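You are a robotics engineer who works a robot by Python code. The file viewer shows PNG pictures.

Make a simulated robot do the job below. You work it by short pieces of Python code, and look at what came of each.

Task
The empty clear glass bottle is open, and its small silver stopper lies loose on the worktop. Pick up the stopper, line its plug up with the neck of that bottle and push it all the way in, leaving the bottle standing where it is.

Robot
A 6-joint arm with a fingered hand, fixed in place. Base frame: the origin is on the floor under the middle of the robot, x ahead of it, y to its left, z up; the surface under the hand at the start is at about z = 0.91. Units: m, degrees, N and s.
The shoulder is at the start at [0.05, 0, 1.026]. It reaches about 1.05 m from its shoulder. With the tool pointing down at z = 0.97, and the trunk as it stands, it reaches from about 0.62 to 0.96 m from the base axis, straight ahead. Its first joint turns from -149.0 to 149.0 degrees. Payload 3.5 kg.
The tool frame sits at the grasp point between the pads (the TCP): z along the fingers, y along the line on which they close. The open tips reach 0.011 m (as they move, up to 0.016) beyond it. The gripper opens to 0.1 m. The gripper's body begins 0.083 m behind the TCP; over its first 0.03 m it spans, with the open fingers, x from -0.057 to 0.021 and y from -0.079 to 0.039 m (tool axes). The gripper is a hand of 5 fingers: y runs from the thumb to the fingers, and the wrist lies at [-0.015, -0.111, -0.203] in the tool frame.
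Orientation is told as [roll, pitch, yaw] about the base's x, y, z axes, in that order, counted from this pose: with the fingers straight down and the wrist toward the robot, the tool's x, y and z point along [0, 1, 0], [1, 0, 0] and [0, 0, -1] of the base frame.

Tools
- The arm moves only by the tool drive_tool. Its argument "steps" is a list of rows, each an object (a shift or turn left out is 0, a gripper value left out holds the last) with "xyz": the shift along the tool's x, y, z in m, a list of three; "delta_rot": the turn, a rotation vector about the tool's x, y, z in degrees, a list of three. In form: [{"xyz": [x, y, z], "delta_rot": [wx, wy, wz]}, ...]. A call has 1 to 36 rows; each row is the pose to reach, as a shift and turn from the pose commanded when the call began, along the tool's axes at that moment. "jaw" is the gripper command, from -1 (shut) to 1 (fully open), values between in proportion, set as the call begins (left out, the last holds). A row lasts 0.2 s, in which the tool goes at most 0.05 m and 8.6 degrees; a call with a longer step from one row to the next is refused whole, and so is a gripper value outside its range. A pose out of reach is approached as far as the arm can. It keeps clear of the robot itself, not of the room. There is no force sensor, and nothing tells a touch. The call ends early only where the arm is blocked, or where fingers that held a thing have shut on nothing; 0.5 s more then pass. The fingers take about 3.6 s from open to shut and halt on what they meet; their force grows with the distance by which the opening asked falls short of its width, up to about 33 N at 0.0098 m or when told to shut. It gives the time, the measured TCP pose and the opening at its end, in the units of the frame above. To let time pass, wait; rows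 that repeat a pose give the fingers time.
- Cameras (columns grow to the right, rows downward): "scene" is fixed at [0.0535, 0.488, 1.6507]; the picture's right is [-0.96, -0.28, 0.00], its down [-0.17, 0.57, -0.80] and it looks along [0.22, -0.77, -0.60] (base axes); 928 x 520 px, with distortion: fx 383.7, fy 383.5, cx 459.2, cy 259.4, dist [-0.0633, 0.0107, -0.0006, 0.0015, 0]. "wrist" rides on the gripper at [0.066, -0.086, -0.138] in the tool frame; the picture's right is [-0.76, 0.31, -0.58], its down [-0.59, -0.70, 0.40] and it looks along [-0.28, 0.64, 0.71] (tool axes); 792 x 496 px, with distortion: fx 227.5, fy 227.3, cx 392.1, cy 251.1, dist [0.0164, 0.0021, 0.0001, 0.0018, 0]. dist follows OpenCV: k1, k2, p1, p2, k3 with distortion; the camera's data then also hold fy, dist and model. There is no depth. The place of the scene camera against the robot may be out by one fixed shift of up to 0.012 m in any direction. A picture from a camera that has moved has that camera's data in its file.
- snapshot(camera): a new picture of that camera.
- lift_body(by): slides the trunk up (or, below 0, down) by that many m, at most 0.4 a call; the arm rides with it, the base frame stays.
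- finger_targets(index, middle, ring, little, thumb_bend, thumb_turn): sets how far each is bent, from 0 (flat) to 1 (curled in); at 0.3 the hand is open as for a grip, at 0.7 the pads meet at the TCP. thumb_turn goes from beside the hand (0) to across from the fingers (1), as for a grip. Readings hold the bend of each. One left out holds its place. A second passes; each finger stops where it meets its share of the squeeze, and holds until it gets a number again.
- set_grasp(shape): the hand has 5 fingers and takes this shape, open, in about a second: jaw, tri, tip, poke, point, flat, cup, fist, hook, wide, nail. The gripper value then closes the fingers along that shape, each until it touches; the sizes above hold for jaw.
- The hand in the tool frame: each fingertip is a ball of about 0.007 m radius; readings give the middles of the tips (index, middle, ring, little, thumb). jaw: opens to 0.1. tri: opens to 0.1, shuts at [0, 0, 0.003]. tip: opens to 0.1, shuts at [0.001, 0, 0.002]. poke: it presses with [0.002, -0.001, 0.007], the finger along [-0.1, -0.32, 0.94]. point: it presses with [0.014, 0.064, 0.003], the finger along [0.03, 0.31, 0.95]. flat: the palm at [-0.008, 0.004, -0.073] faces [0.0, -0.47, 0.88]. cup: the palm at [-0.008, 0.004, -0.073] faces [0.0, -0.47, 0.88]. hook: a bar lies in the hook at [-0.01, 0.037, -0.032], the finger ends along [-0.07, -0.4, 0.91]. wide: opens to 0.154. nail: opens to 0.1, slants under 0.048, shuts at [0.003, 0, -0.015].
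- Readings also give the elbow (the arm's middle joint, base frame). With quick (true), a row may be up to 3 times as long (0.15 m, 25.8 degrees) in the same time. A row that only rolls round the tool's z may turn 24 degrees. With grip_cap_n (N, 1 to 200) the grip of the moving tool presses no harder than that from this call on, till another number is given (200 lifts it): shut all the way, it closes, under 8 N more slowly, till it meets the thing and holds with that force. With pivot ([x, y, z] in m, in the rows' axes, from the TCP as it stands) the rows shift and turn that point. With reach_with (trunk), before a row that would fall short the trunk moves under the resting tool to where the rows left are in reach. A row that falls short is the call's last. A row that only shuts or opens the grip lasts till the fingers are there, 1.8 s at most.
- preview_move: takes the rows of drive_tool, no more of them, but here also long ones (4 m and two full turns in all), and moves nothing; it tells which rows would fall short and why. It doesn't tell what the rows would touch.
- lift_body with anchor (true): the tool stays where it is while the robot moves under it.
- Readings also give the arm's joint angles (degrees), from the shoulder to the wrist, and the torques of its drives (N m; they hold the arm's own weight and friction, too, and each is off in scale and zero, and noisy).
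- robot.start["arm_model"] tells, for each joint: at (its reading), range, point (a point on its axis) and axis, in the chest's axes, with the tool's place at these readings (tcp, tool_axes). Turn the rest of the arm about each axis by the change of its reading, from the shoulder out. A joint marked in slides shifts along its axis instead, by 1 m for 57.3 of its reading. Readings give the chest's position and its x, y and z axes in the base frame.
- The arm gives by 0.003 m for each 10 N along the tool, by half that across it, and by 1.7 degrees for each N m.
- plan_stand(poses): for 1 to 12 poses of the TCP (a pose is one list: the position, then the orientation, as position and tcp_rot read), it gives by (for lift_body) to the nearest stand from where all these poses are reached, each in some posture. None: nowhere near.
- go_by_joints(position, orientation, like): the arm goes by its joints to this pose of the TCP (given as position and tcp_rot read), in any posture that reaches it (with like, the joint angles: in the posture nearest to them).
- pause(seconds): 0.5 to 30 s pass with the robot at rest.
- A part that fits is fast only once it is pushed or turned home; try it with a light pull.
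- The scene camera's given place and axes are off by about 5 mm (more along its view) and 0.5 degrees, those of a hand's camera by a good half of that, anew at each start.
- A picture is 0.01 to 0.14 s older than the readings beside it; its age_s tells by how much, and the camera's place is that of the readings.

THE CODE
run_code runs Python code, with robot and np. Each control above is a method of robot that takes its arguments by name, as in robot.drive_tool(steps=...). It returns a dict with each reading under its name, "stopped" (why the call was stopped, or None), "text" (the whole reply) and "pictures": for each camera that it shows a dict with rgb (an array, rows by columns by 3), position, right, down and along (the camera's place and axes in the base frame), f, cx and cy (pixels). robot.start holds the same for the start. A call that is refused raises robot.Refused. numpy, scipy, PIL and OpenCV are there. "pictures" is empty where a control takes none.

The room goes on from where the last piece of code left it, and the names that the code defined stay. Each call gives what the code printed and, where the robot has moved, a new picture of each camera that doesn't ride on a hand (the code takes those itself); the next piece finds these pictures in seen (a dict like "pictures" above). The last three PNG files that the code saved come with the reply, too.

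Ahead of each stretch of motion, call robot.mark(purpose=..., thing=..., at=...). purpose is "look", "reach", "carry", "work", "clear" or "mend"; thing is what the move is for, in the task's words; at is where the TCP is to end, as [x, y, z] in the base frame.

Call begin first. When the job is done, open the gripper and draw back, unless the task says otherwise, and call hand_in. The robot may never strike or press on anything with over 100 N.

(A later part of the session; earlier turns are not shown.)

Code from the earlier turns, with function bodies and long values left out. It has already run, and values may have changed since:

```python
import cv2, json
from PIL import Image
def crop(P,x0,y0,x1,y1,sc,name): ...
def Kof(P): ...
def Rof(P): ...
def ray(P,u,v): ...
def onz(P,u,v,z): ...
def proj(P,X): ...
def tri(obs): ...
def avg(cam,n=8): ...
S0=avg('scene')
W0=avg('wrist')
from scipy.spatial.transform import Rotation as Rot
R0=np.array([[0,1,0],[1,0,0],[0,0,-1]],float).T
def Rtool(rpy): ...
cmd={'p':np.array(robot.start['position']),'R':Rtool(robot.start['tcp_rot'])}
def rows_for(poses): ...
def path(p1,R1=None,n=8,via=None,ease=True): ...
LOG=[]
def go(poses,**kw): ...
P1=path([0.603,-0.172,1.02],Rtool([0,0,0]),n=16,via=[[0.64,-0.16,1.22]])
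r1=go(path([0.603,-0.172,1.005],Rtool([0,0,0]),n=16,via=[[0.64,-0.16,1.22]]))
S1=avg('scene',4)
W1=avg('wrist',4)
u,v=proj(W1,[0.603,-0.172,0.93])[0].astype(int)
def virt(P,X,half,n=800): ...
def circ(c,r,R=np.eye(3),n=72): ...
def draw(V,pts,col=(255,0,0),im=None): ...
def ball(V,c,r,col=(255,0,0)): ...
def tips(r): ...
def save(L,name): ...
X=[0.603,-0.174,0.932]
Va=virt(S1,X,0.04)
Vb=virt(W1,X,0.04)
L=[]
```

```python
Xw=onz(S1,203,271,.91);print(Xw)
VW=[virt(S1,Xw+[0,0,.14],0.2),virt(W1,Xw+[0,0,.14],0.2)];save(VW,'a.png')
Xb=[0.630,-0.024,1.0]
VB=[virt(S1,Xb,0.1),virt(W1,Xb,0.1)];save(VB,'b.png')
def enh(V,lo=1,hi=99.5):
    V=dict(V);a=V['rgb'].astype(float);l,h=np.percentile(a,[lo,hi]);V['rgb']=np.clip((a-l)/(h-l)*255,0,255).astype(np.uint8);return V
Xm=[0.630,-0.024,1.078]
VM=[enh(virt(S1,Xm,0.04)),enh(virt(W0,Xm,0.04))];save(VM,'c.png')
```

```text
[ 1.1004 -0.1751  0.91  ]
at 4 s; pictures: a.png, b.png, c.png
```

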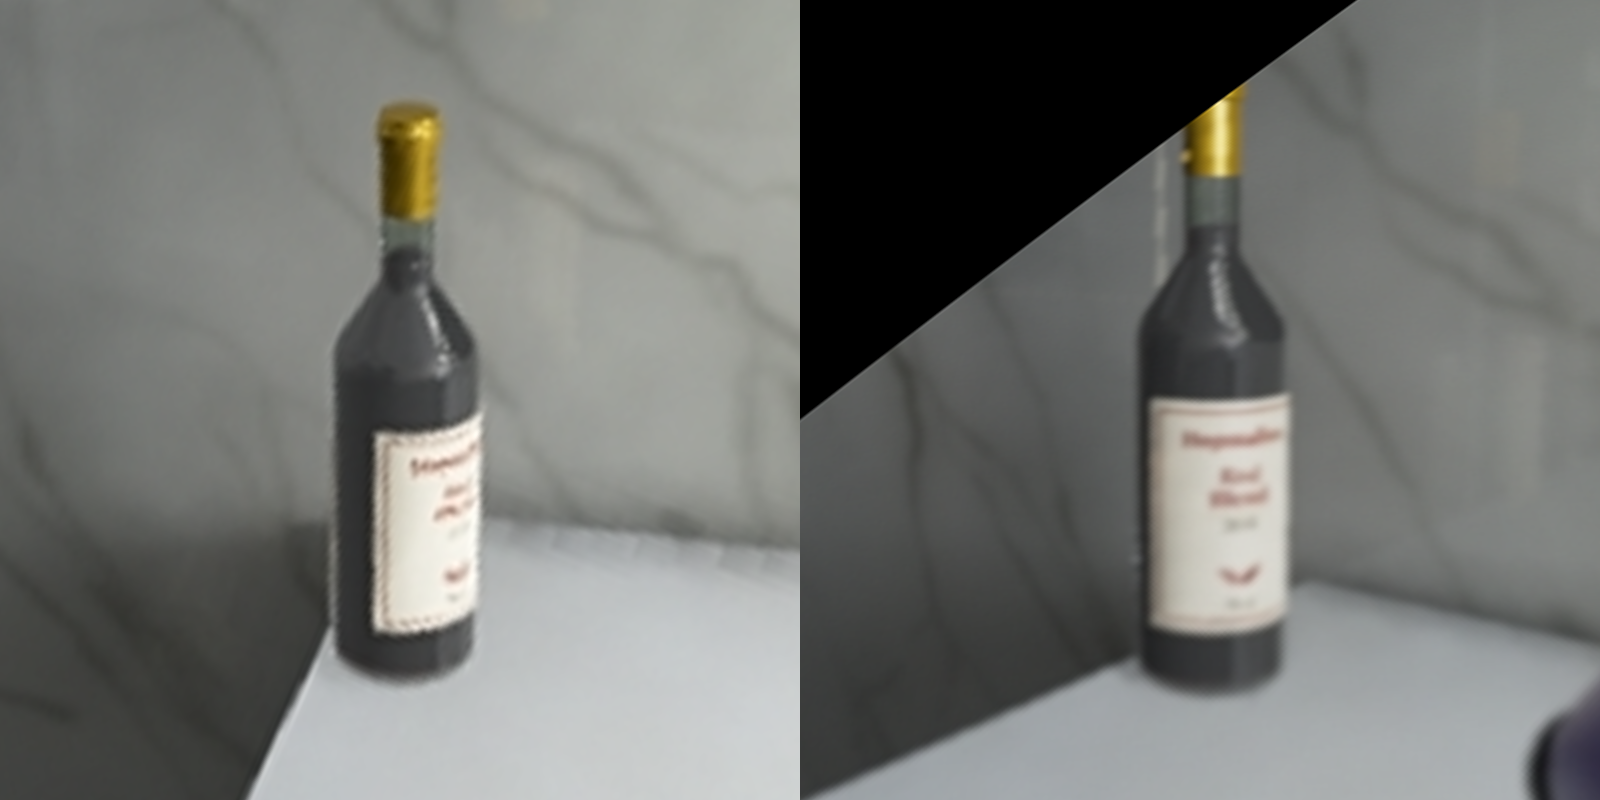

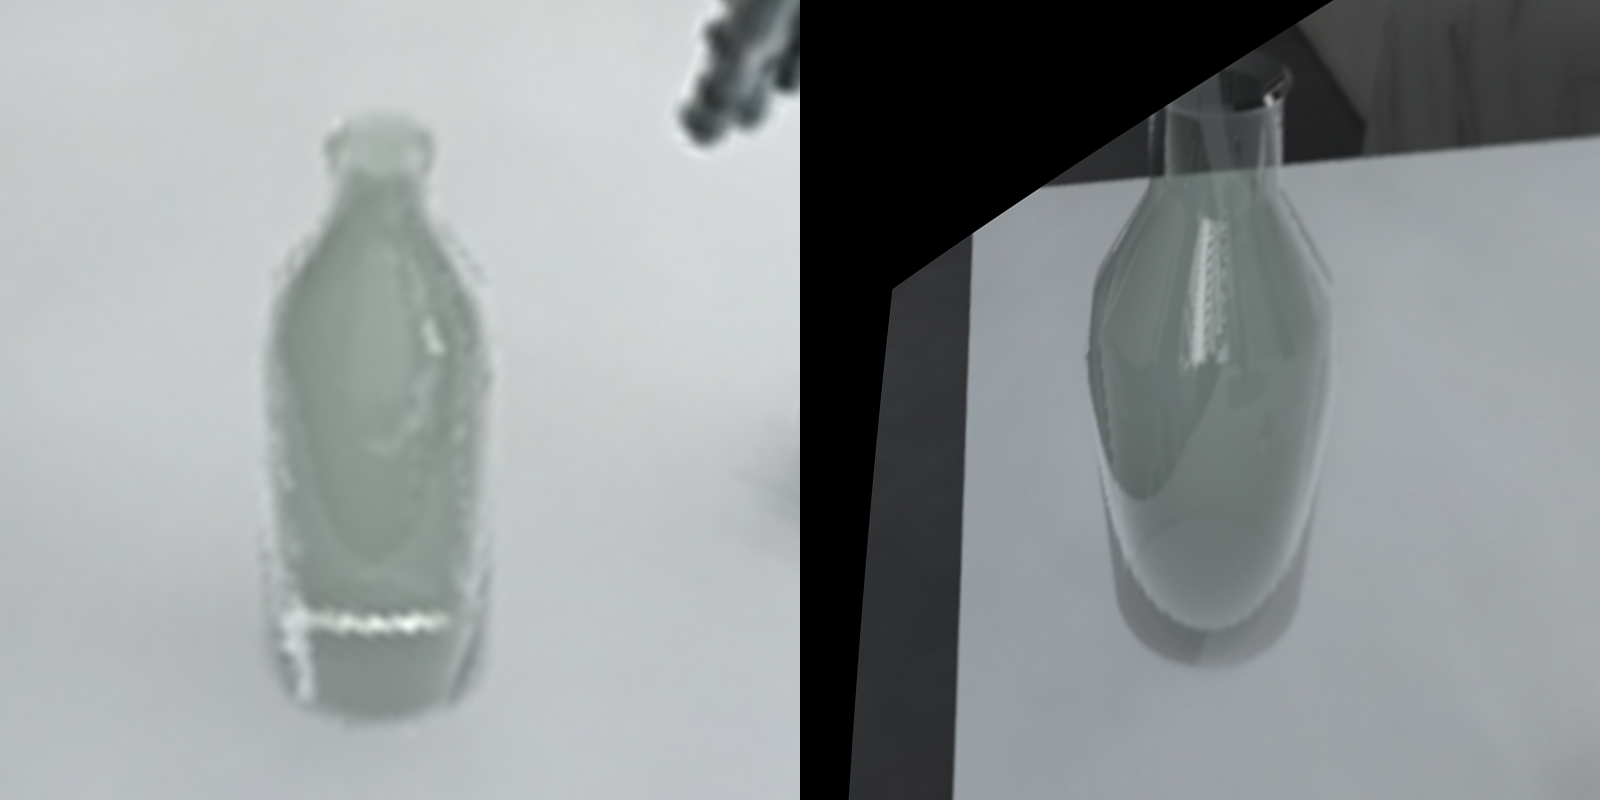

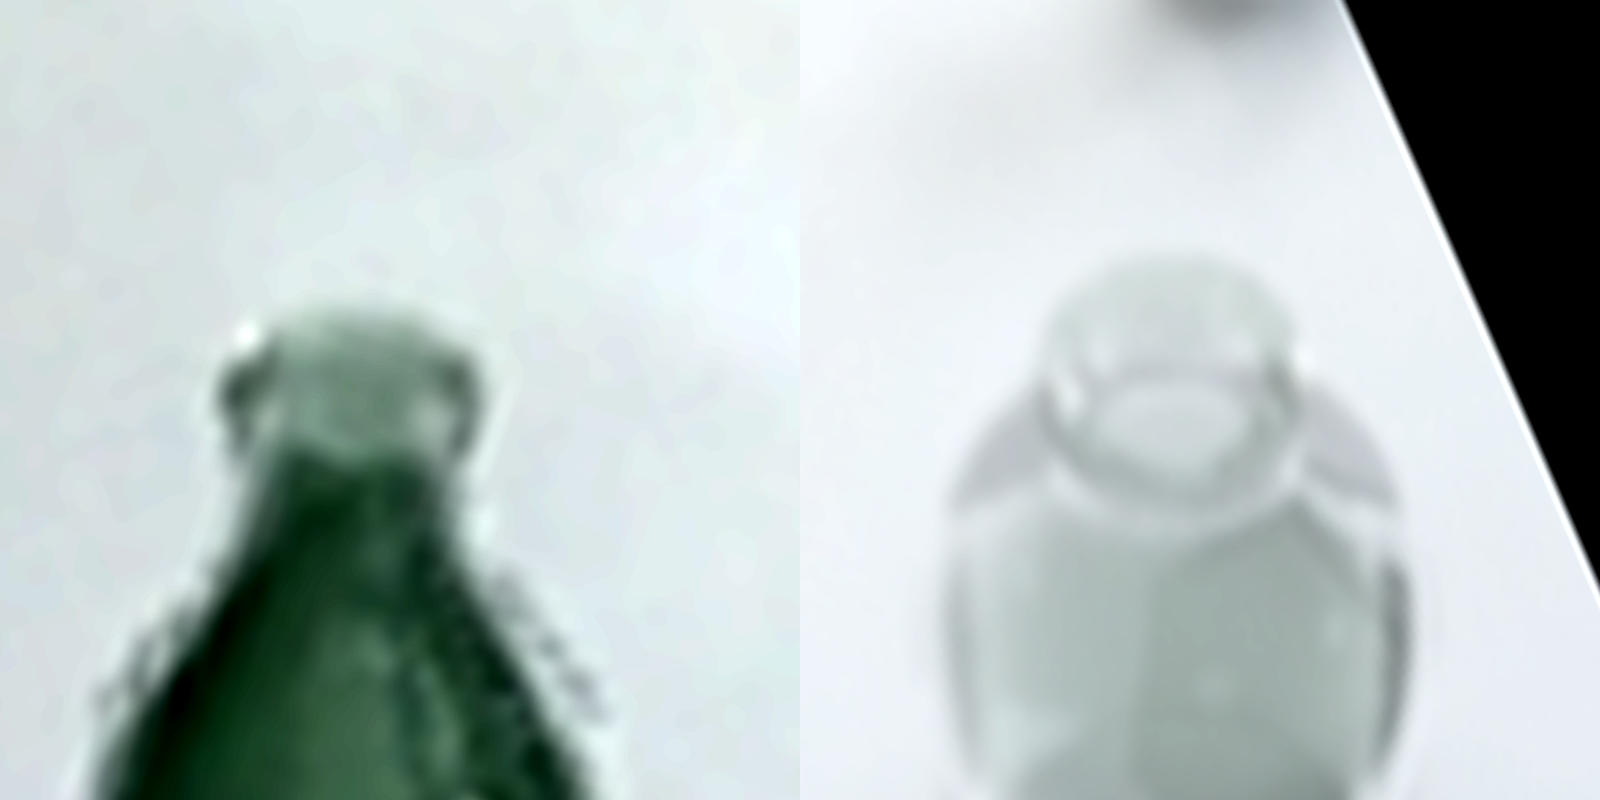

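```python
from scipy.optimize import least_squares
from scipy.ndimage import map_coordinates
def v2p(V,P,u,v):
    o,d=ray(V,u,v);return proj(P,o+d)[0]
def edgepts(P,a,b,n=12,w=5):
    g=(P['rgb'].astype(float).mean(2));a=np.array(a,float);b=np.array(b,float);t=(b-a)/np.linalg.norm(b-a);nn=np.array([-t[1],t[0]]);out=[]
    s=np.arange(-w,w+.01,.1)
    for q in np.linspace(0,1,n):
        c=a+(b-a)*q
        pr=np.mean([map_coordinates(g,[c[1]+k*t[1]+s*nn[1],c[0]+k*t[0]+s*nn[0]],order=1) for k in range(-3,4)],0)
        m=(pr[:8].mean()+pr[-8:].mean())/2;i=np.argmin(abs(pr-m));out.append(c+s[i]*nn)
    return np.array(out)
S1['cam']=S0['cam']='s';W0['cam']=W1['cam']='w'
OBS=[] # (P,name or fixed point,uv,sigma)
def ob(V,P,name,u,v,s): OBS.append((P,name,v2p(V,P,u,v),s))
ob(VW[0],S1,'l1',374,432,.5);ob(VW[1],W1,'l1',349,398,.5)
ob(VW[0],S1,'l2',374,631,.5);ob(VW[1],W1,'l2',350,626,.5)
ob(VW[0],S1,'l3',457,578,.5);ob(VW[1],W1,'l3',439,576,.5)
ob(VW[0],S1,'l4',409,211,.7);ob(VW[1],W1,'l4',414,176,.7)
ob(VM[0],S1,'mouth',352,388,.5);ob(VM[1],W0,'mouth',372,372,.5);ob(VB[1],W1,'mouth',422,81,1.5)
ob(VB[0],S1,'base',378,645,.7);ob(VB[1],W1,'base',408,590,.8)
ob(Va,S1,'flange',378,458,.4);ob(Vb,W1,'flange',452,424,.4)
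ob(Va,S1,'knob',374,288,.5);ob(Vb,W1,'knob',456,301,.4)
V=virt(S0,robot.start['position'],0.09);T=tips(robot.start)
for i,(u,v) in enumerate([(255,340),(315,338),(375,306)]): ob(V,S0,T[i],u,v,.8)
V=virt(S1,r1['position'],0.09);T=tips(r1)
for i,(u,v) in enumerate([(169,336),(212,318)]): ob(V,S1,T[i],u,v,.6)
V=virt(W1,T[1],0.04)
for i,(u,v) in enumerate([(253,428),(403,389),(548,301)]): ob(V,W1,T[i],u,v,.5)
V=virt(W1,T[4],0.04);ob(V,W1,T[4],412,380,1.5)
EDG=[(W0,'side',edgepts(W0,(220,293),(400,263))),(W0,'front',edgepts(W0,(212,310),(230,485))),
     (W1,'side',edgepts(W1,(150,5),(415,121))),(W1,'front',edgepts(W1,(84,10),(86,250),w=7)),(W1,'front',edgepts(W1,(86,260),(79,430),w=7)),
     (S1,'side',edgepts(S1,(187,395),(189,285)))]
def corr(P,x):
    c=x[:6] if P['cam']=='s' else x[6:12]
    R=Rof(P);Q=dict(P);Q['position']=P['position']+R@c[:3];R2=R@Rot.from_rotvec(c[3:]).as_matrix()
    Q['right'],Q['down'],Q['along']=R2.T;return Q
def BA():
    names=sorted({o[1] for o in OBS if isinstance(o[1],str)})
    x0=[0]*12+[.91]
    for nm in('side','front'):
        P,_,E=[e for e in EDG if e[1]==nm][0];a=onz(P,*E[0],.91);b=onz(P,*E[-1],.91);th=np.arctan2(*(b-a)[1::-1]);x0+=[th,-np.sin(th)*a[0]+np.cos(th)*a[1]]
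    for nm in names: x0+=list(tri([(o[0],*o[2]) for o in OBS if isinstance(o[1],str) and o[1]==nm])[0])
    def res(x,show=False):
        r=list(x[:3]/.007)+list(x[3:6]/np.radians(.4))+list(x[6:9]/.0025)+list(x[9:12]/np.radians(.25))+[(x[12]-.91)/.004]
        for P,nm,uv,s in OBS:
            X=x[17+3*names.index(nm):][:3] if isinstance(nm,str) else nm
            e=proj(corr(P,x),X)[0]-uv;r+=list(e/s)
            if show: print(P['cam'],nm,e.round(2))
        for P,nm,E in EDG:
            th,d=x[13:15] if nm=='side' else x[15:17];Q=corr(P,x)
            a=np.array([-np.sin(th)*d,np.cos(th)*d,x[12]]);t=np.array([np.cos(th),np.sin(th),0]);n=np.cross(a-Q['position'],t);n/=np.linalg.norm(n)
            e=np.array([ray(Q,*uv)[1]@n*Q['f'] for uv in E]);r+=list(e/1.0)
            if show: print(P['cam'],nm,e.round(1))
        return np.array(r)
    s=least_squares(res,np.array(x0,float),x_scale=.001);res(s.x,True)
    sd=np.sqrt(np.diag(np.linalg.inv(s.jac.T@s.jac)))
    print('scene',s.x[:3],np.degrees(s.x[3:6]),'wrist',s.x[6:9],np.degrees(s.x[9:12]),'zt',s.x[12],sd[12],np.degrees(s.x[[13,15]]))
    pts={nm:s.x[17+3*i:20+3*i] for i,nm in enumerate(names)}
    for i,nm in enumerate(names): print(nm,pts[nm],sd[17+3*i:20+3*i])
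    return s.x,pts
CX,PT=BA()
```

```text
s l1 [-0.02  0.19]
w l1 [0.12 0.  ]
s l2 [0.01 0.13]
w l2 [ 0.09 -0.02]
s l3 [-0.   -0.42]
w l3 [-0.27  0.03]
s l4 [ 0.07 -0.2 ]
w l4 [-0.11 -0.03]
s mouth [-0.04  0.05]
w mouth [0.09 0.01]
w mouth [-0.23  0.04]
s base [0.7  0.33]
w base [ 0.14 -0.35]
s flange [-0.11  0.  ]
w flange [0.   0.04]
s knob [-0.11 -0.  ]
w knob [0.   0.02]
s [0.7958 0.0711 1.2763] [-0.07  0.05]
s [0.7976 0.0541 1.2727] [-0.48 -0.01]
s [0.7982 0.0368 1.2771] [-0.47 -0.01]
s [ 0.6567 -0.1678  1.0041] [0.45 0.13]
s [ 0.6585 -0.1848  1.0005] [ 0.31 -0.27]
w [ 0.6567 -0.1678  1.0041] [0.1  0.19]
w [ 0.6585 -0.1848  1.0005] [-0.08  0.03]
w [ 0.6591 -0.2021  1.005 ] [0.22 0.09]
w [ 0.5443 -0.1728  1.001 ] [-1.93 -1.51]
w side [ 0.   0.   0.1 -0.1 -0.   0.  -0.1 -0.1  0.1 -0.   0.   0.1]
w front [-0.   0.2  0.   0.   0.   0.   0.2  0.1  0.   0.   0.1  0.2]
w side [-0.1  0.  -0.  -0.4  0.1  0.3 -0.1 -0.   0.  -0.   0.  -0. ]
w front [-0.1 -0.  -0.1 -0.1 -0.  -0.  -0.1 -0.  -0.1  0.  -0.  -0. ]
w front [-0.1 -0.  -0.  -0.  -0.  -0.  -0.   0.  -0.   0.1  0.   0. ]
s side [-0.   0.1  0.  -0.   0.1 -0.1 -0.  -0.   0.1 -0.  -0.2  0.1]
scene [ 0.0056  0.0002 -0.0142] [ 0.4044  0.2631 -0.1896] wrist [-0.0013  0.0004  0.0013] [ 0.0259  0.1033 -0.0392] zt 0.9088541464077752 0.0013404905191492964 [ -44.8279 -134.9455]
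base [ 0.6309 -0.0269  0.9119] [0.0017 0.0011 0.0025]
flange [ 0.5987 -0.177   0.9289] [0.0017 0.0014 0.0035]
knob [ 0.6006 -0.1784  0.9492] [0.002  0.0017 0.0041]
l1 [ 1.0739 -0.1474  1.0548] [0.0038 0.0015 0.0016]
l2 [ 1.0722 -0.1472  0.9425] [0.0044 0.0017 0.0023]
l3 [ 1.0571 -0.1881  0.9704] [0.0046 0.0019 0.0022]
l4 [ 1.0944 -0.1806  1.1589] [0.0043 0.0017 0.0015]
mouth [ 0.6331 -0.0264  1.0791] [0.001  0.0007 0.001 ]
at 4 s; pictures: none, as the robot has not moved
```

```python
robot.mark(purpose='reach',thing='small silver stopper',at=[0.601,-0.176,0.972])
r=robot.set_grasp(shape='tri');print(r['text'])
r2=go(path([0.601,-0.176,0.972],R0,n=7),jaw=-0.2)
S2=avg('scene',4);W2=avg('wrist',4);S2['cam']='s';W2['cam']='w'
X=[0.6003,-0.1782,0.94]
V2=[virt(corr(S2,CX),X,0.04),virt(corr(W2,CX),X,0.04)];save(V2,'a.png')
crop(W2,0,0,792,496,2,'b.png')
```

```text
time_s: 5.1
position: [0.6022, -0.1737, 1.0045]
tcp_rot: [-0.1, 0.2, 0.0]
finger_gap: 0.0997
shape: tri
bend: [0.31, 0.3, 0.9, 0.92, 0.29, 0.98]
fingertips: [[0.008, 0.0553, 0.0004], [-0.0086, 0.0577, 0.0041], [-0.0239, -0.0149, -0.035], [-0.0352, -0.0142, -0.0421], [0.0009, -0.058, 0.0037]]
joint angles: [23.1, 111.0, 0.0, 1.9, 14.0, -76.6, -22.1]
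joint torques: [-0.33, 13.15, 0.08, 10.69, 0.27, 0.74, 0.05]
elbow: [0.4034, -0.1502, 1.1718]
trunk travel left (down, up): [-0.521, 0.189]
chest position: [0.0009, 0.0003, 1.0264]
chest axes: [[1.0, 0.0, -0.0005], [0.0, 1.0, -0.0002], [0.0005, 0.0002, 1.0]]
time_s: 7.0
position: [0.5997, -0.1765, 0.9726]
tcp_rot: [-0.1, 0.2, 0.0]
finger_gap: 0.0383
shape: tri
bend: [0.54, 0.55, 0.94, 0.96, 0.55, 1.0]
fingertips: [[0.0091, 0.027, 0.0039], [-0.0098, 0.0258, 0.0043], [-0.0238, -0.017, -0.041], [-0.0343, -0.0165, -0.0495], [0.0004, -0.0279, 0.0032]]
joint angles: [23.7, 107.4, 0.0, 1.2, 14.6, -73.4, -23.6]
joint torques: [-0.18, 13.43, -0.14, 8.91, 0.21, 0.73, 0.04]
elbow: [0.4, -0.1551, 1.1468]
joints allow a turn about the tool's z of: [120.0, -40.0]
trunk travel left (down, up): [-0.521, 0.189]
chest position: [0.0009, 0.0003, 1.0264]
chest axes: [[1.0, 0.0, -0.0005], [0.0, 1.0, -0.0002], [0.0005, 0.0002, 1.0]]
at 7 s; pictures: scene, a.png, b.png
```

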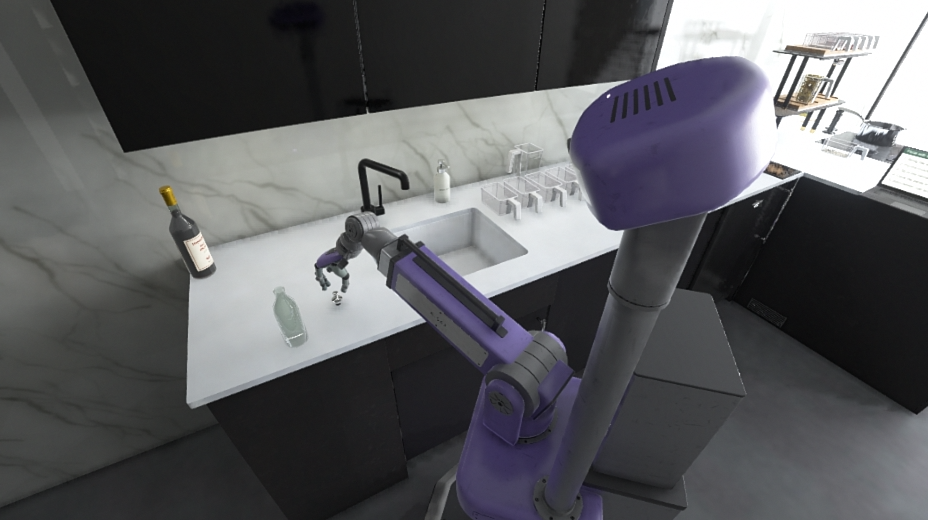

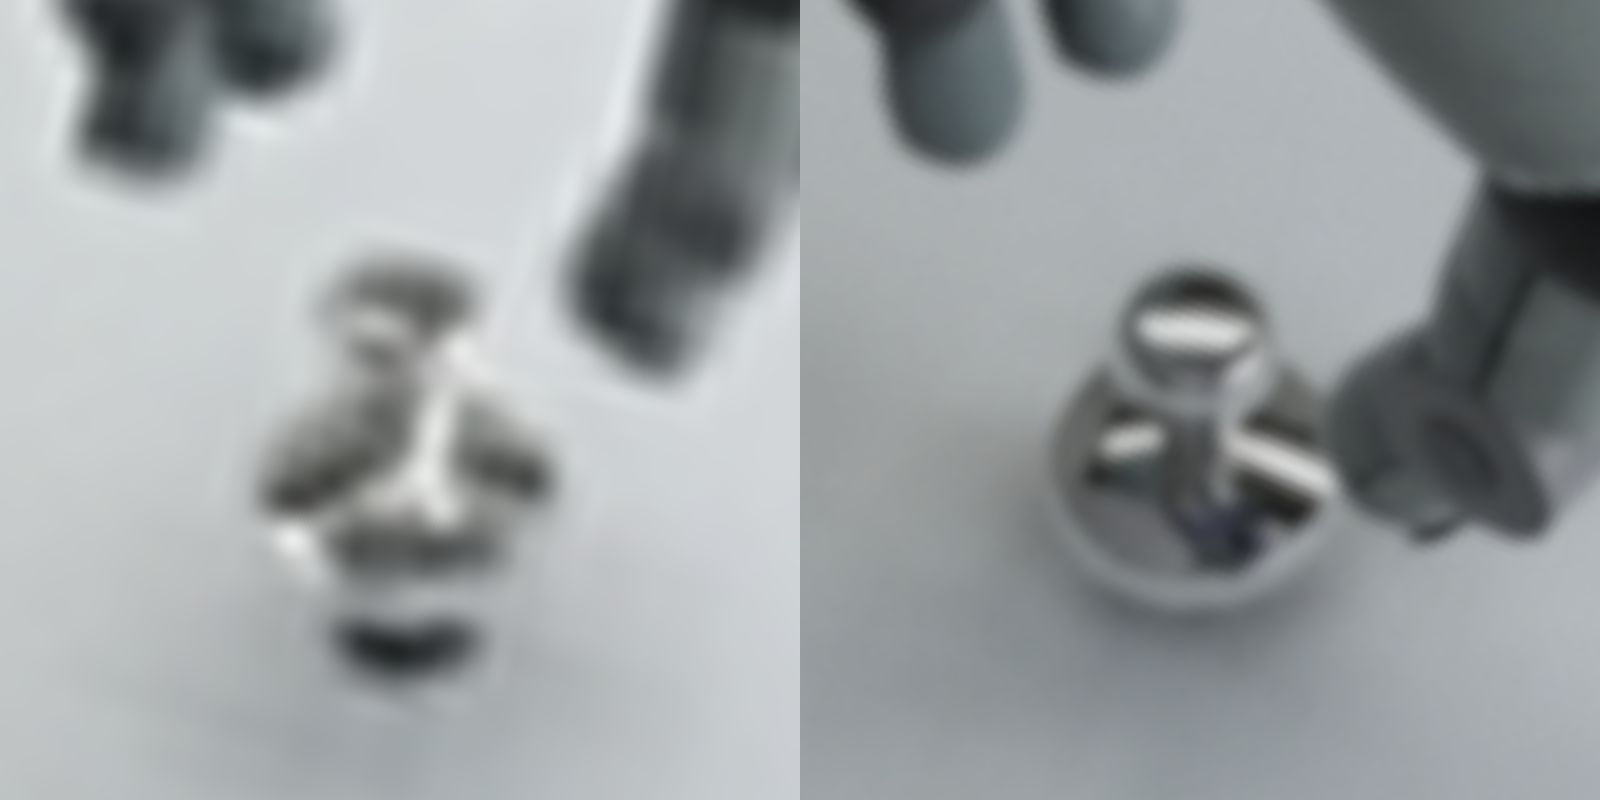

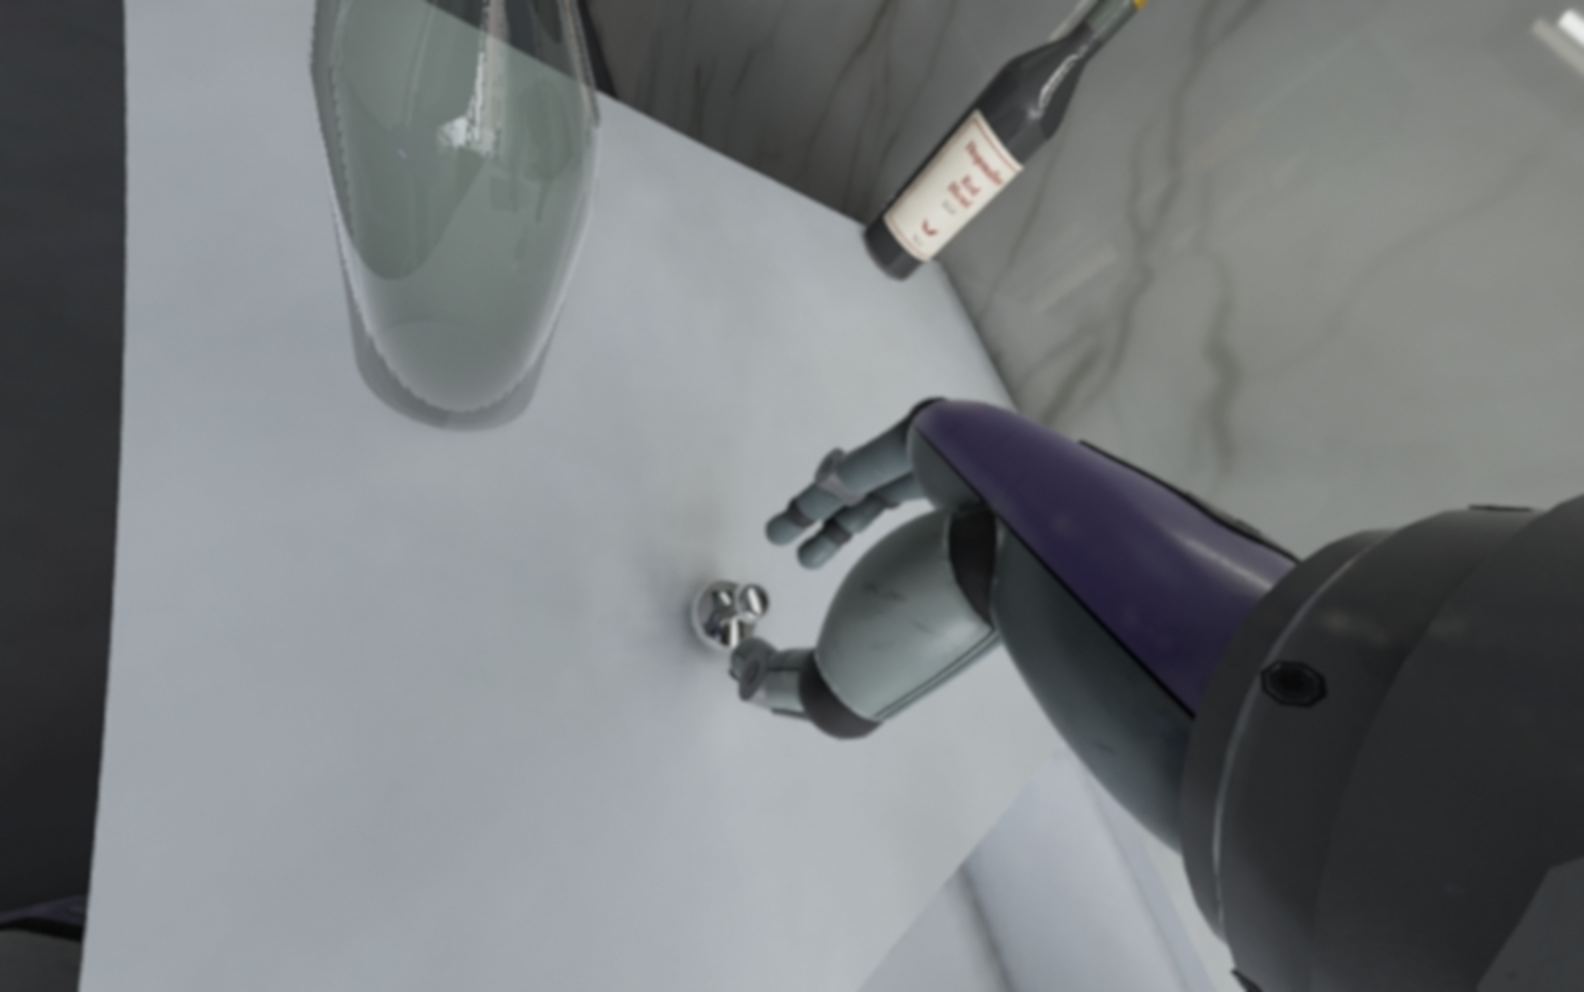

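```python
def obc(V,P,name,u,v,s): OBS.append((P,name,v2p(V,corr(P,CX),u,v),s))
obc(V2[1],W2,'flange',395,470,.4);obc(V2[1],W2,'knob',394,341,.4)
T=tips(r2)
obc(V2[1],W2,T[0],155,103,.5);obc(V2[1],W2,T[1],312,16,.5)
obc(V2[0],S2,T[0],142,122,.5);obc(V2[0],S2,T[1],268,38,.5)
EDG+=[(W2,'side',edgepts(W2,(312,51),(425,110))),(W2,'front',edgepts(W2,(62,10),(59,250),w=7)),(W2,'front',edgepts(W2,(59,260),(42,470),w=7))]
CX,PT=BA()
X=np.array([0.6003,-0.178,0.94])
L=[virt(corr(P,CX),X,0.03) for P in (S2,W2)]
for V in L:
    for z,rr in((.909,.008),(.9225,.0155),(.928,.0155),(.946,.0075),(.951,.007)): draw(V,circ([X[0],X[1],z],rr))
save(L,'a.png')
save([enh(virt(corr(P,CX),X,0.03)) for P in (S2,W2)],'b.png')
```

```text
s l1 [-0.02  0.17]
w l1 [0.11 0.  ]
s l2 [0.01 0.13]
w l2 [ 0.09 -0.02]
s l3 [-0.   -0.44]
w l3 [-0.29  0.03]
s l4 [ 0.08 -0.23]
w l4 [-0.13 -0.03]
s mouth [-0.1   0.15]
w mouth [0.03 0.06]
w mouth [ 0.14 -0.03]
s base [0.79 0.37]
w base [ 0.16 -0.4 ]
s flange [-0.11 -0.17]
w flange [ 0.07 -0.32]
s knob [-0.1  -0.19]
w knob [-0.07 -0.29]
s [0.7958 0.0711 1.2763] [-0.03  0.08]
s [0.7976 0.0541 1.2727] [-0.42  0.02]
s [0.7982 0.0368 1.2771] [-0.41  0.  ]
s [ 0.6567 -0.1678  1.0041] [0.73 0.13]
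s [ 0.6585 -0.1848  1.0005] [ 0.59 -0.27]
w [ 0.6567 -0.1678  1.0041] [0.36 0.8 ]
w [ 0.6585 -0.1848  1.0005] [0.15 0.6 ]
w [ 0.6591 -0.2021  1.005 ] [0.44 0.65]
w [ 0.5443 -0.1728  1.001 ] [-1.18 -0.6 ]
w flange [-0.11  0.32]
w knob [0.03 0.28]
w [ 0.6267 -0.1674  0.9686] [-0.42 -1.77]
w [ 0.6255 -0.1863  0.9682] [-0.24  0.02]
s [ 0.6267 -0.1674  0.9686] [-0.31  0.18]
s [ 0.6255 -0.1863  0.9682] [-0.07  0.17]
w side [-0.  -0.   0.  -0.1  0.   0.1 -0.1  0.   0.2  0.1  0.2  0.2]
w front [0.1 0.3 0.2 0.1 0.2 0.2 0.3 0.2 0.2 0.2 0.3 0.4]
w side [-0.   0.1  0.  -0.4  0.1  0.3 -0.1 -0.  -0.  -0.  -0.  -0.1]
w front [0.1 0.2 0.2 0.2 0.3 0.3 0.3 0.3 0.3 0.4 0.4 0.4]
w front [0.4 0.4 0.4 0.5 0.5 0.5 0.5 0.5 0.5 0.6 0.5 0.5]
s side [-0.   0.1  0.1 -0.   0.1 -0.   0.   0.   0.1  0.  -0.1  0.1]
w side [-0.1 -0.2 -0.2 -0.1 -0.1 -0.1 -0.1 -0.2 -0.2 -0.2 -0.2 -0.1]
w front [-0.5 -0.5 -0.5 -0.5 -0.5 -0.5 -0.5 -0.5 -0.4 -0.5 -0.5 -0.4]
w front [-0.4 -0.4 -0.4 -0.4 -0.4 -0.3 -0.4 -0.3 -0.3 -0.3 -0.3 -0.3]
scene [ 0.0056  0.0015 -0.0129] [ 0.4363  0.206  -0.0961] wrist [-0.002  -0.0001  0.0012] [ 0.0358  0.2389 -0.0042] zt 0.9089749096230054 0.0012219737922449499 [ -44.7723 -134.9832]
base [ 0.6313 -0.0266  0.9122] [0.0016 0.001  0.0024]
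flange [ 0.5988 -0.1758  0.9305] [0.0015 0.0012 0.0029]
knob [ 0.6003 -0.1769  0.9512] [0.0017 0.0014 0.0031]
l1 [ 1.0742 -0.1474  1.0556] [0.0037 0.0014 0.0016]
l2 [ 1.073  -0.1473  0.9431] [0.0044 0.0017 0.0023]
l3 [ 1.0579 -0.1882  0.9711] [0.0045 0.0018 0.0022]
l4 [ 1.0942 -0.1803  1.1598] [0.0042 0.0017 0.0014]
mouth [ 0.6335 -0.0259  1.0792] [0.0009 0.0007 0.001 ]
at 7 s; pictures: a.png, b.png
```

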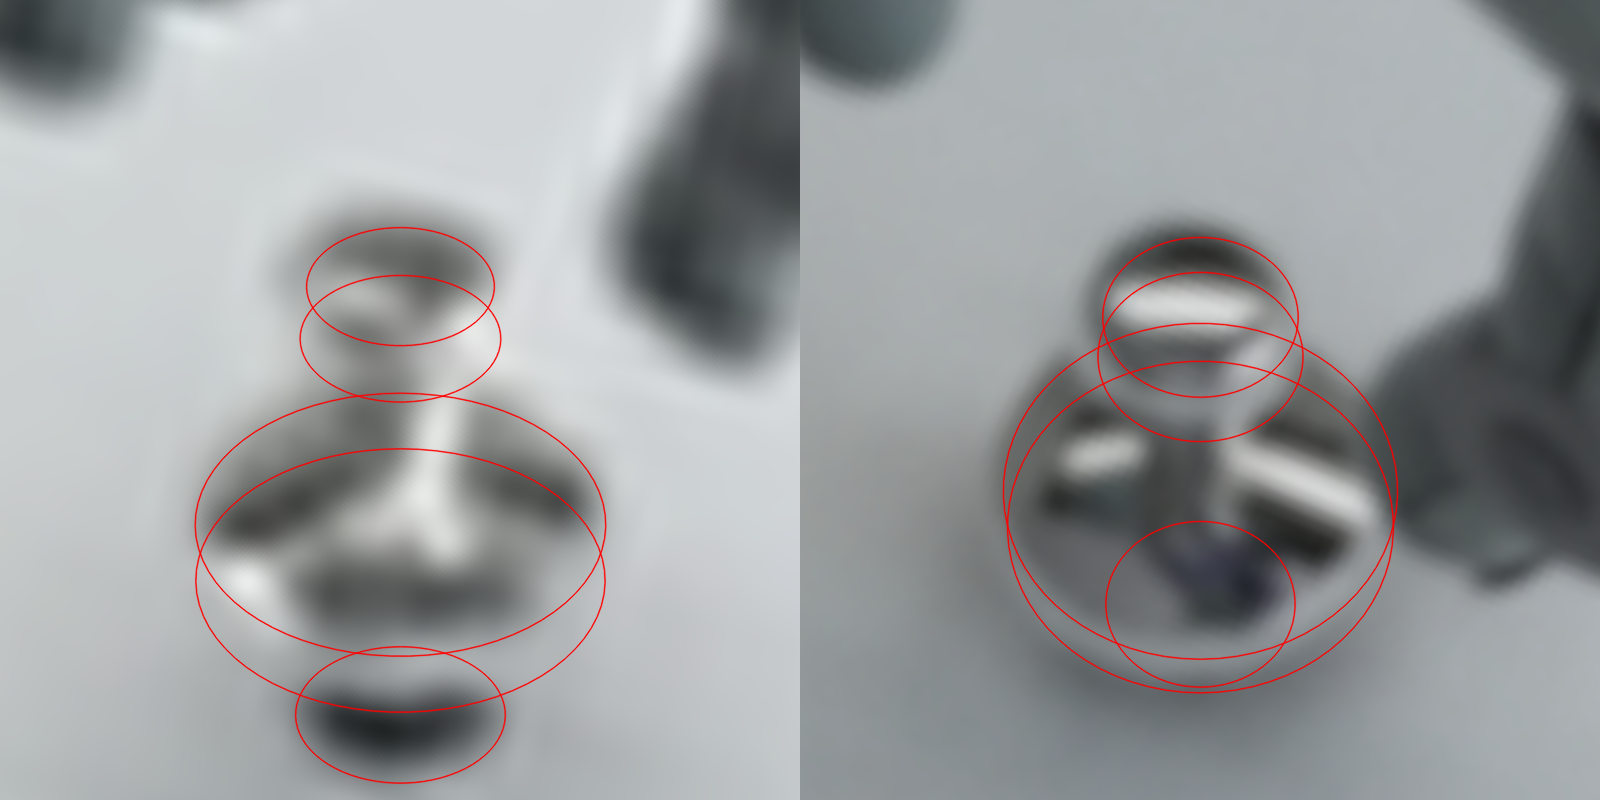

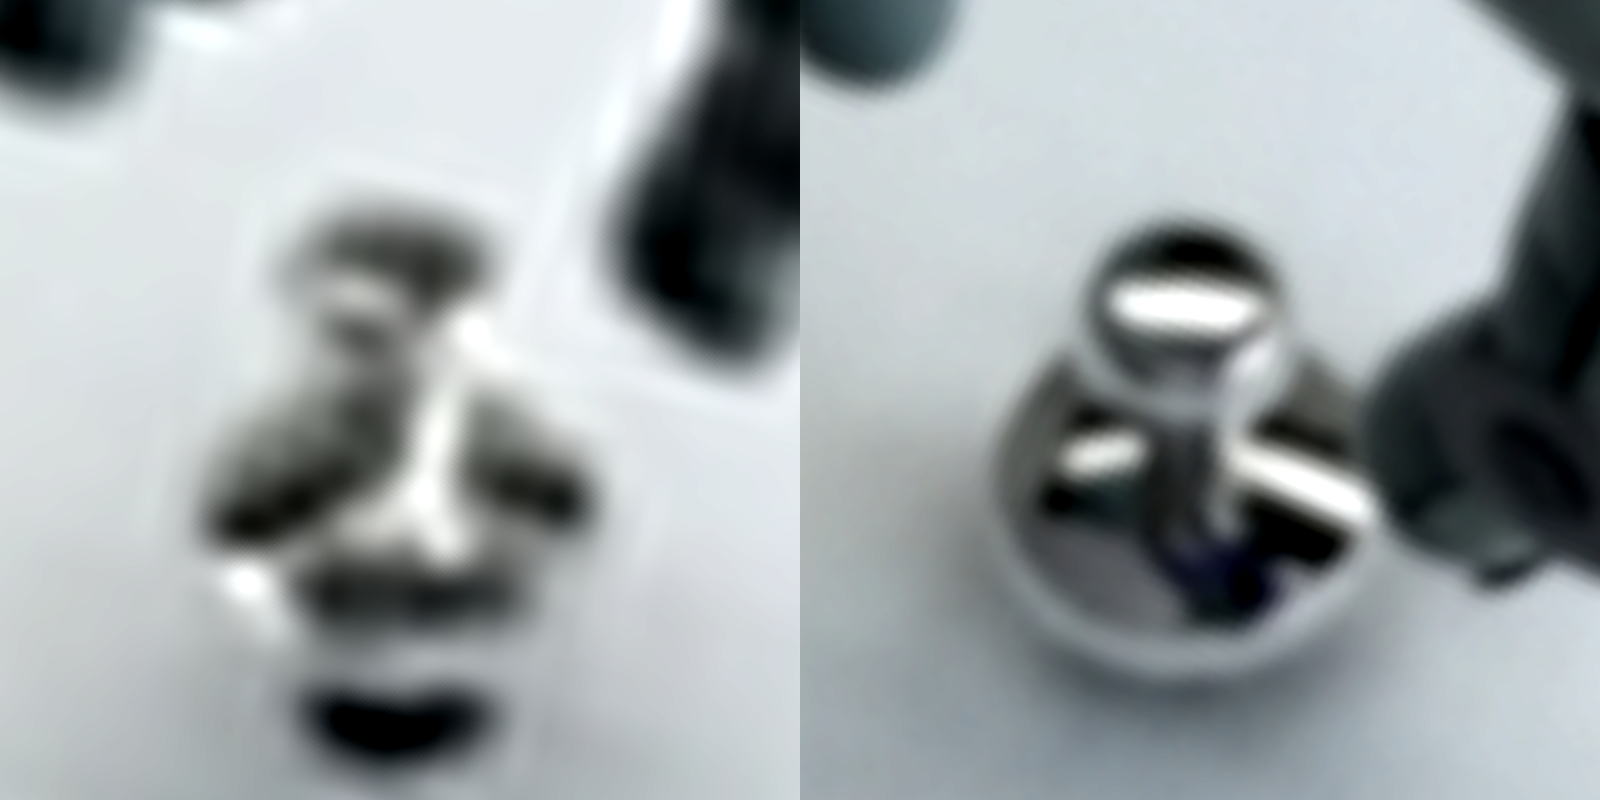

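```python
robot.mark(purpose='reach',thing='small silver stopper',at=[0.6013,-0.1771,0.9303])
r3=go(path([0.6013,-0.1771,0.9303],R0,n=6))
def shots(n=4):
    S=avg('scene',n);W=avg('wrist',n);S['cam']='s';W['cam']='w';return S,W
S3,W3=shots()
X=np.array([0.6003,-0.1775,0.93])
V3=[virt(corr(P,CX),X,0.04) for P in (S3,W3)];save(V3,'a.png')
L=[virt(corr(P,CX),X,0.04) for P in (S3,W3)]
for V in L:
    for z,rr in((.909,.008),(.924,.0153),(.9295,.0153),(.951,.0078)): draw(V,circ([X[0],X[1],z],rr))
    for t in tips(r3)[[0,1,4]]: ball(V,t,.0065,(0,255,0))
save(L,'b.png')
```

```text
time_s: 8.7
position: [0.6, -0.1786, 0.9317]
tcp_rot: [0.0, 0.2, 0.0]
finger_gap: 0.0394
shape: tri
bend: [0.54, 0.54, 0.94, 0.96, 0.54, 1.0]
fingertips: [[0.0091, 0.027, 0.0039], [-0.0097, 0.0263, 0.0043], [-0.0238, -0.017, -0.041], [-0.0343, -0.0165, -0.0495], [0.0004, -0.0279, 0.0032]]
joint angles: [23.8, 102.8, 0.0, 0.7, 15.1, -68.9, -25.0]
joint torques: [0.26, 12.93, -0.04, 6.65, 0.25, 0.8, 0.06]
elbow: [0.4018, -0.1526, 1.113]
joints allow a turn about the tool's z of: [10.0, -40.0]
trunk travel left (down, up): [-0.521, 0.189]
chest position: [0.0009, 0.0003, 1.0264]
chest axes: [[1.0, 0.0, -0.0005], [0.0, 1.0, -0.0002], [0.0005, 0.0002, 1.0]]
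at 9 s; pictures: scene, a.png, b.png
```

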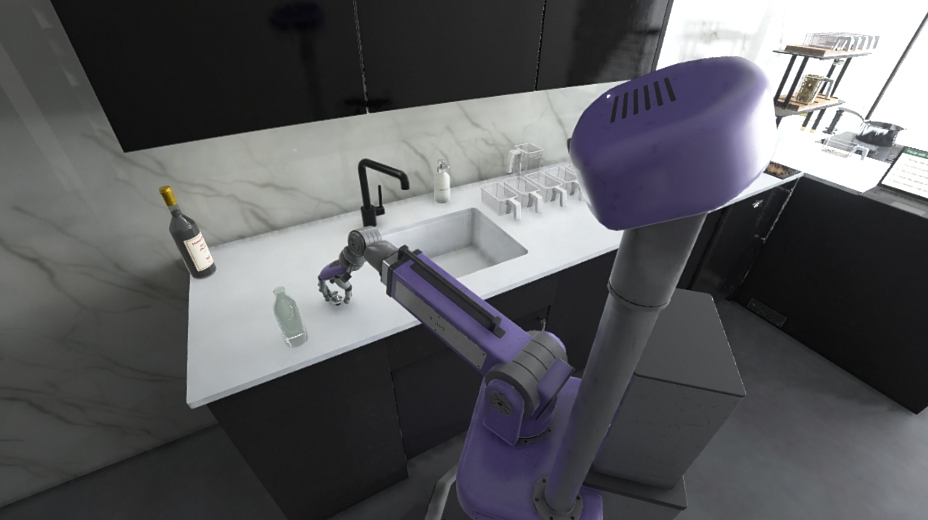

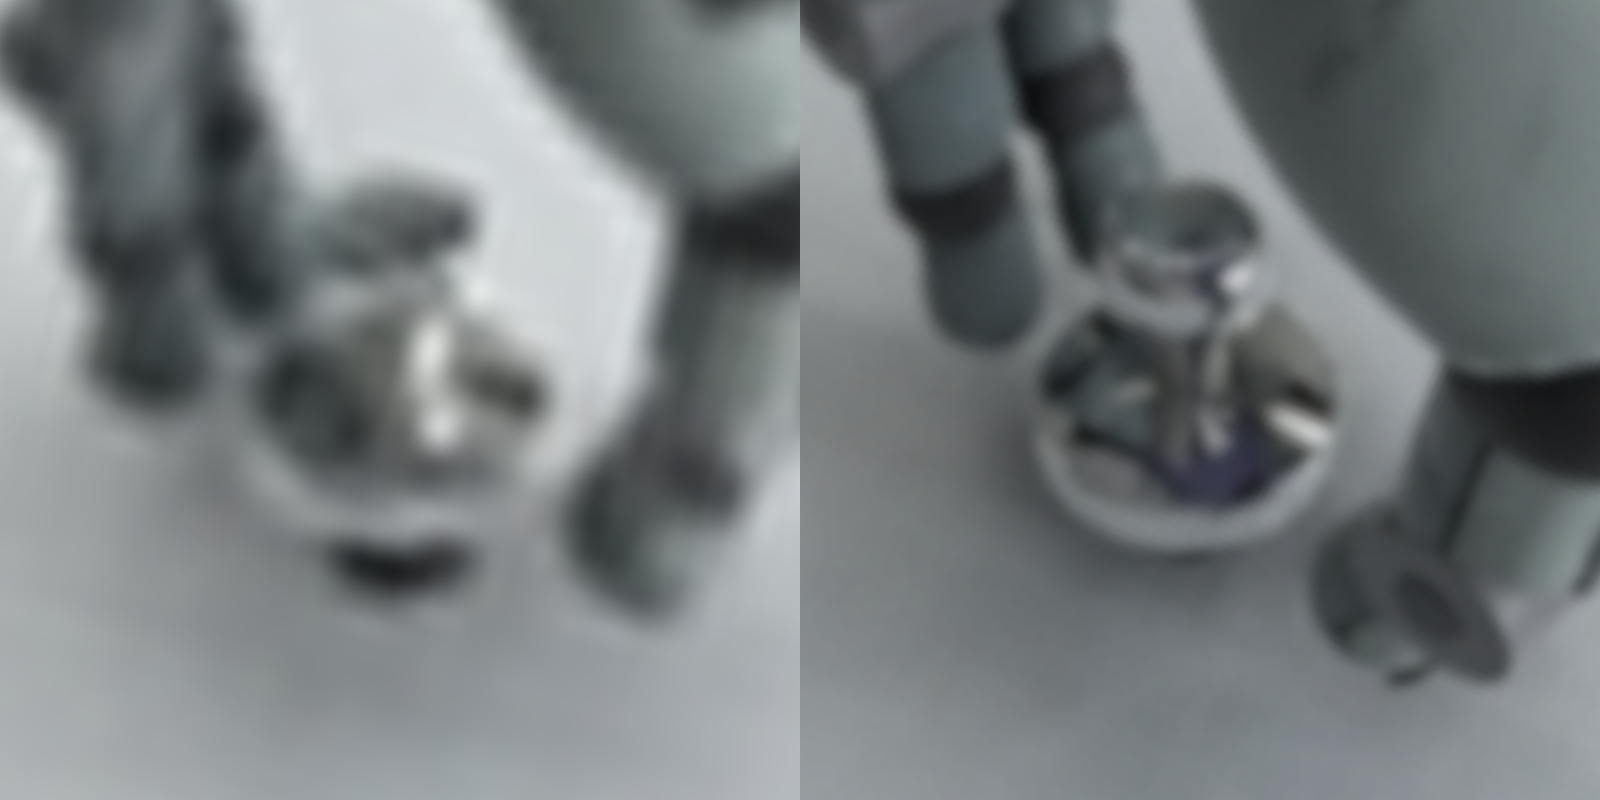

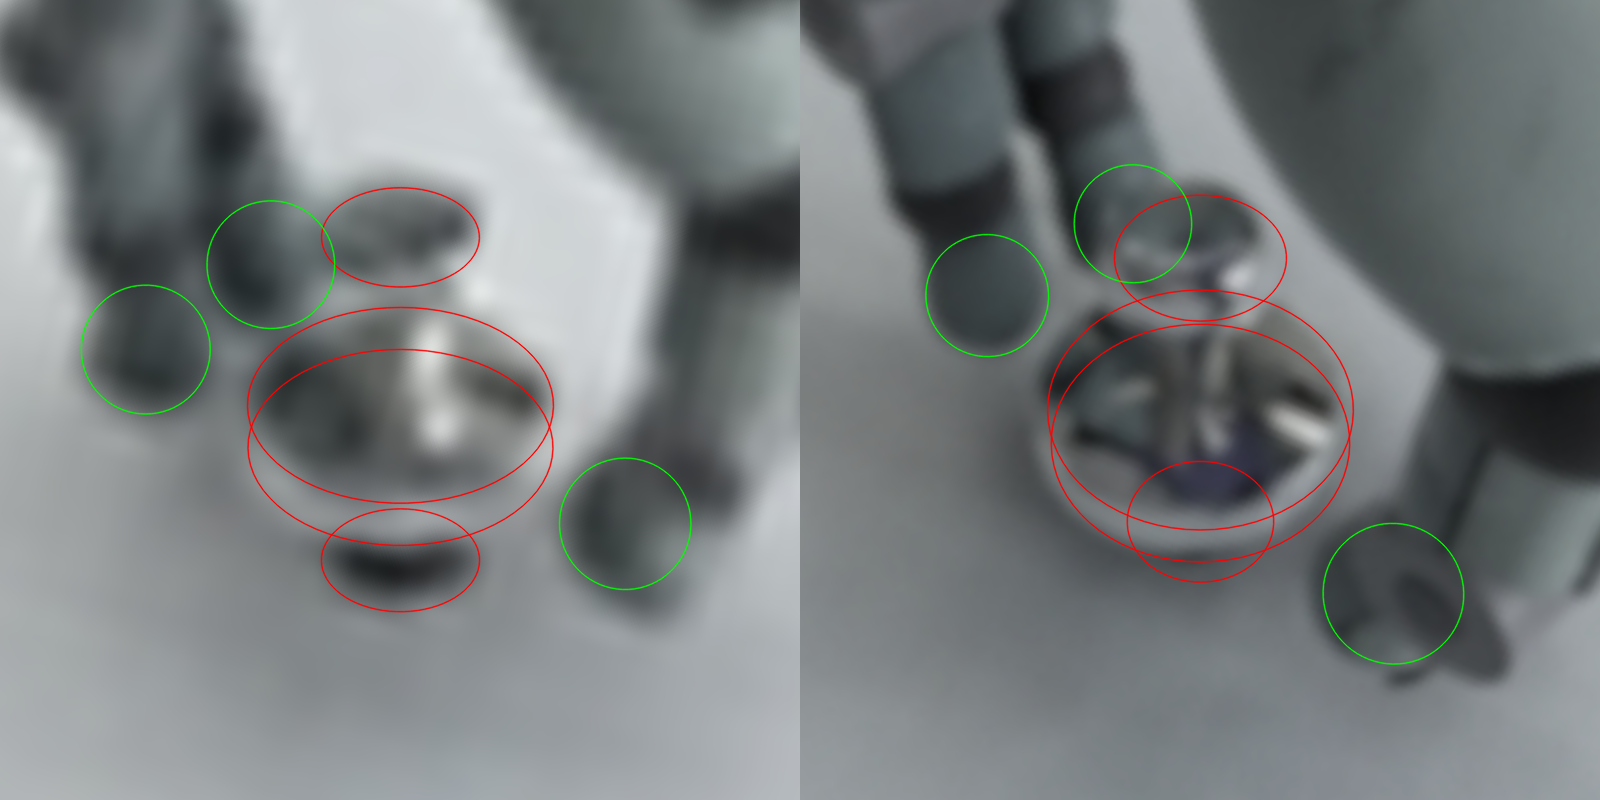

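```python
robot.mark(purpose='reach',thing='small silver stopper',at=[0.6023,-0.1763,0.9303])
r4=go(path([0.6023,-0.1763,0.9303],R0,n=1)*5,jaw=-1,grip_cap_n=6)
S4,W4=shots()
V4=[virt(corr(P,CX),X,0.04) for P in (S4,W4)];save(V4,'a.png')
```

```text
time_s: 10.1
position: [0.6014, -0.1772, 0.9324]
tcp_rot: [-0.1, 0.2, 0.0]
finger_gap: 0.0233
shape: tri
bend: [0.6, 0.61, 0.97, 1.0, 0.6, 1.0]
fingertips: [[0.009, 0.0184, 0.0042], [-0.0088, 0.0178, 0.0034], [-0.0227, -0.0179, -0.0454], [-0.0326, -0.0169, -0.0552], [0.0002, -0.0202, 0.0033]]
joint angles: [23.7, 102.8, 0.0, 0.7, 15.0, -68.9, -24.8]
joint torques: [-0.28, 13.4, 0.1, 6.87, 0.29, 0.64, 0.07]
elbow: [0.4006, -0.1534, 1.1156]
joints allow a turn about the tool's z of: [10.0, -40.0]
trunk travel left (down, up): [-0.521, 0.189]
chest position: [0.0009, 0.0003, 1.0264]
chest axes: [[1.0, 0.0, -0.0005], [0.0, 1.0, -0.0002], [0.0005, 0.0002, 1.0]]
at 10 s; pictures: scene, a.png
```

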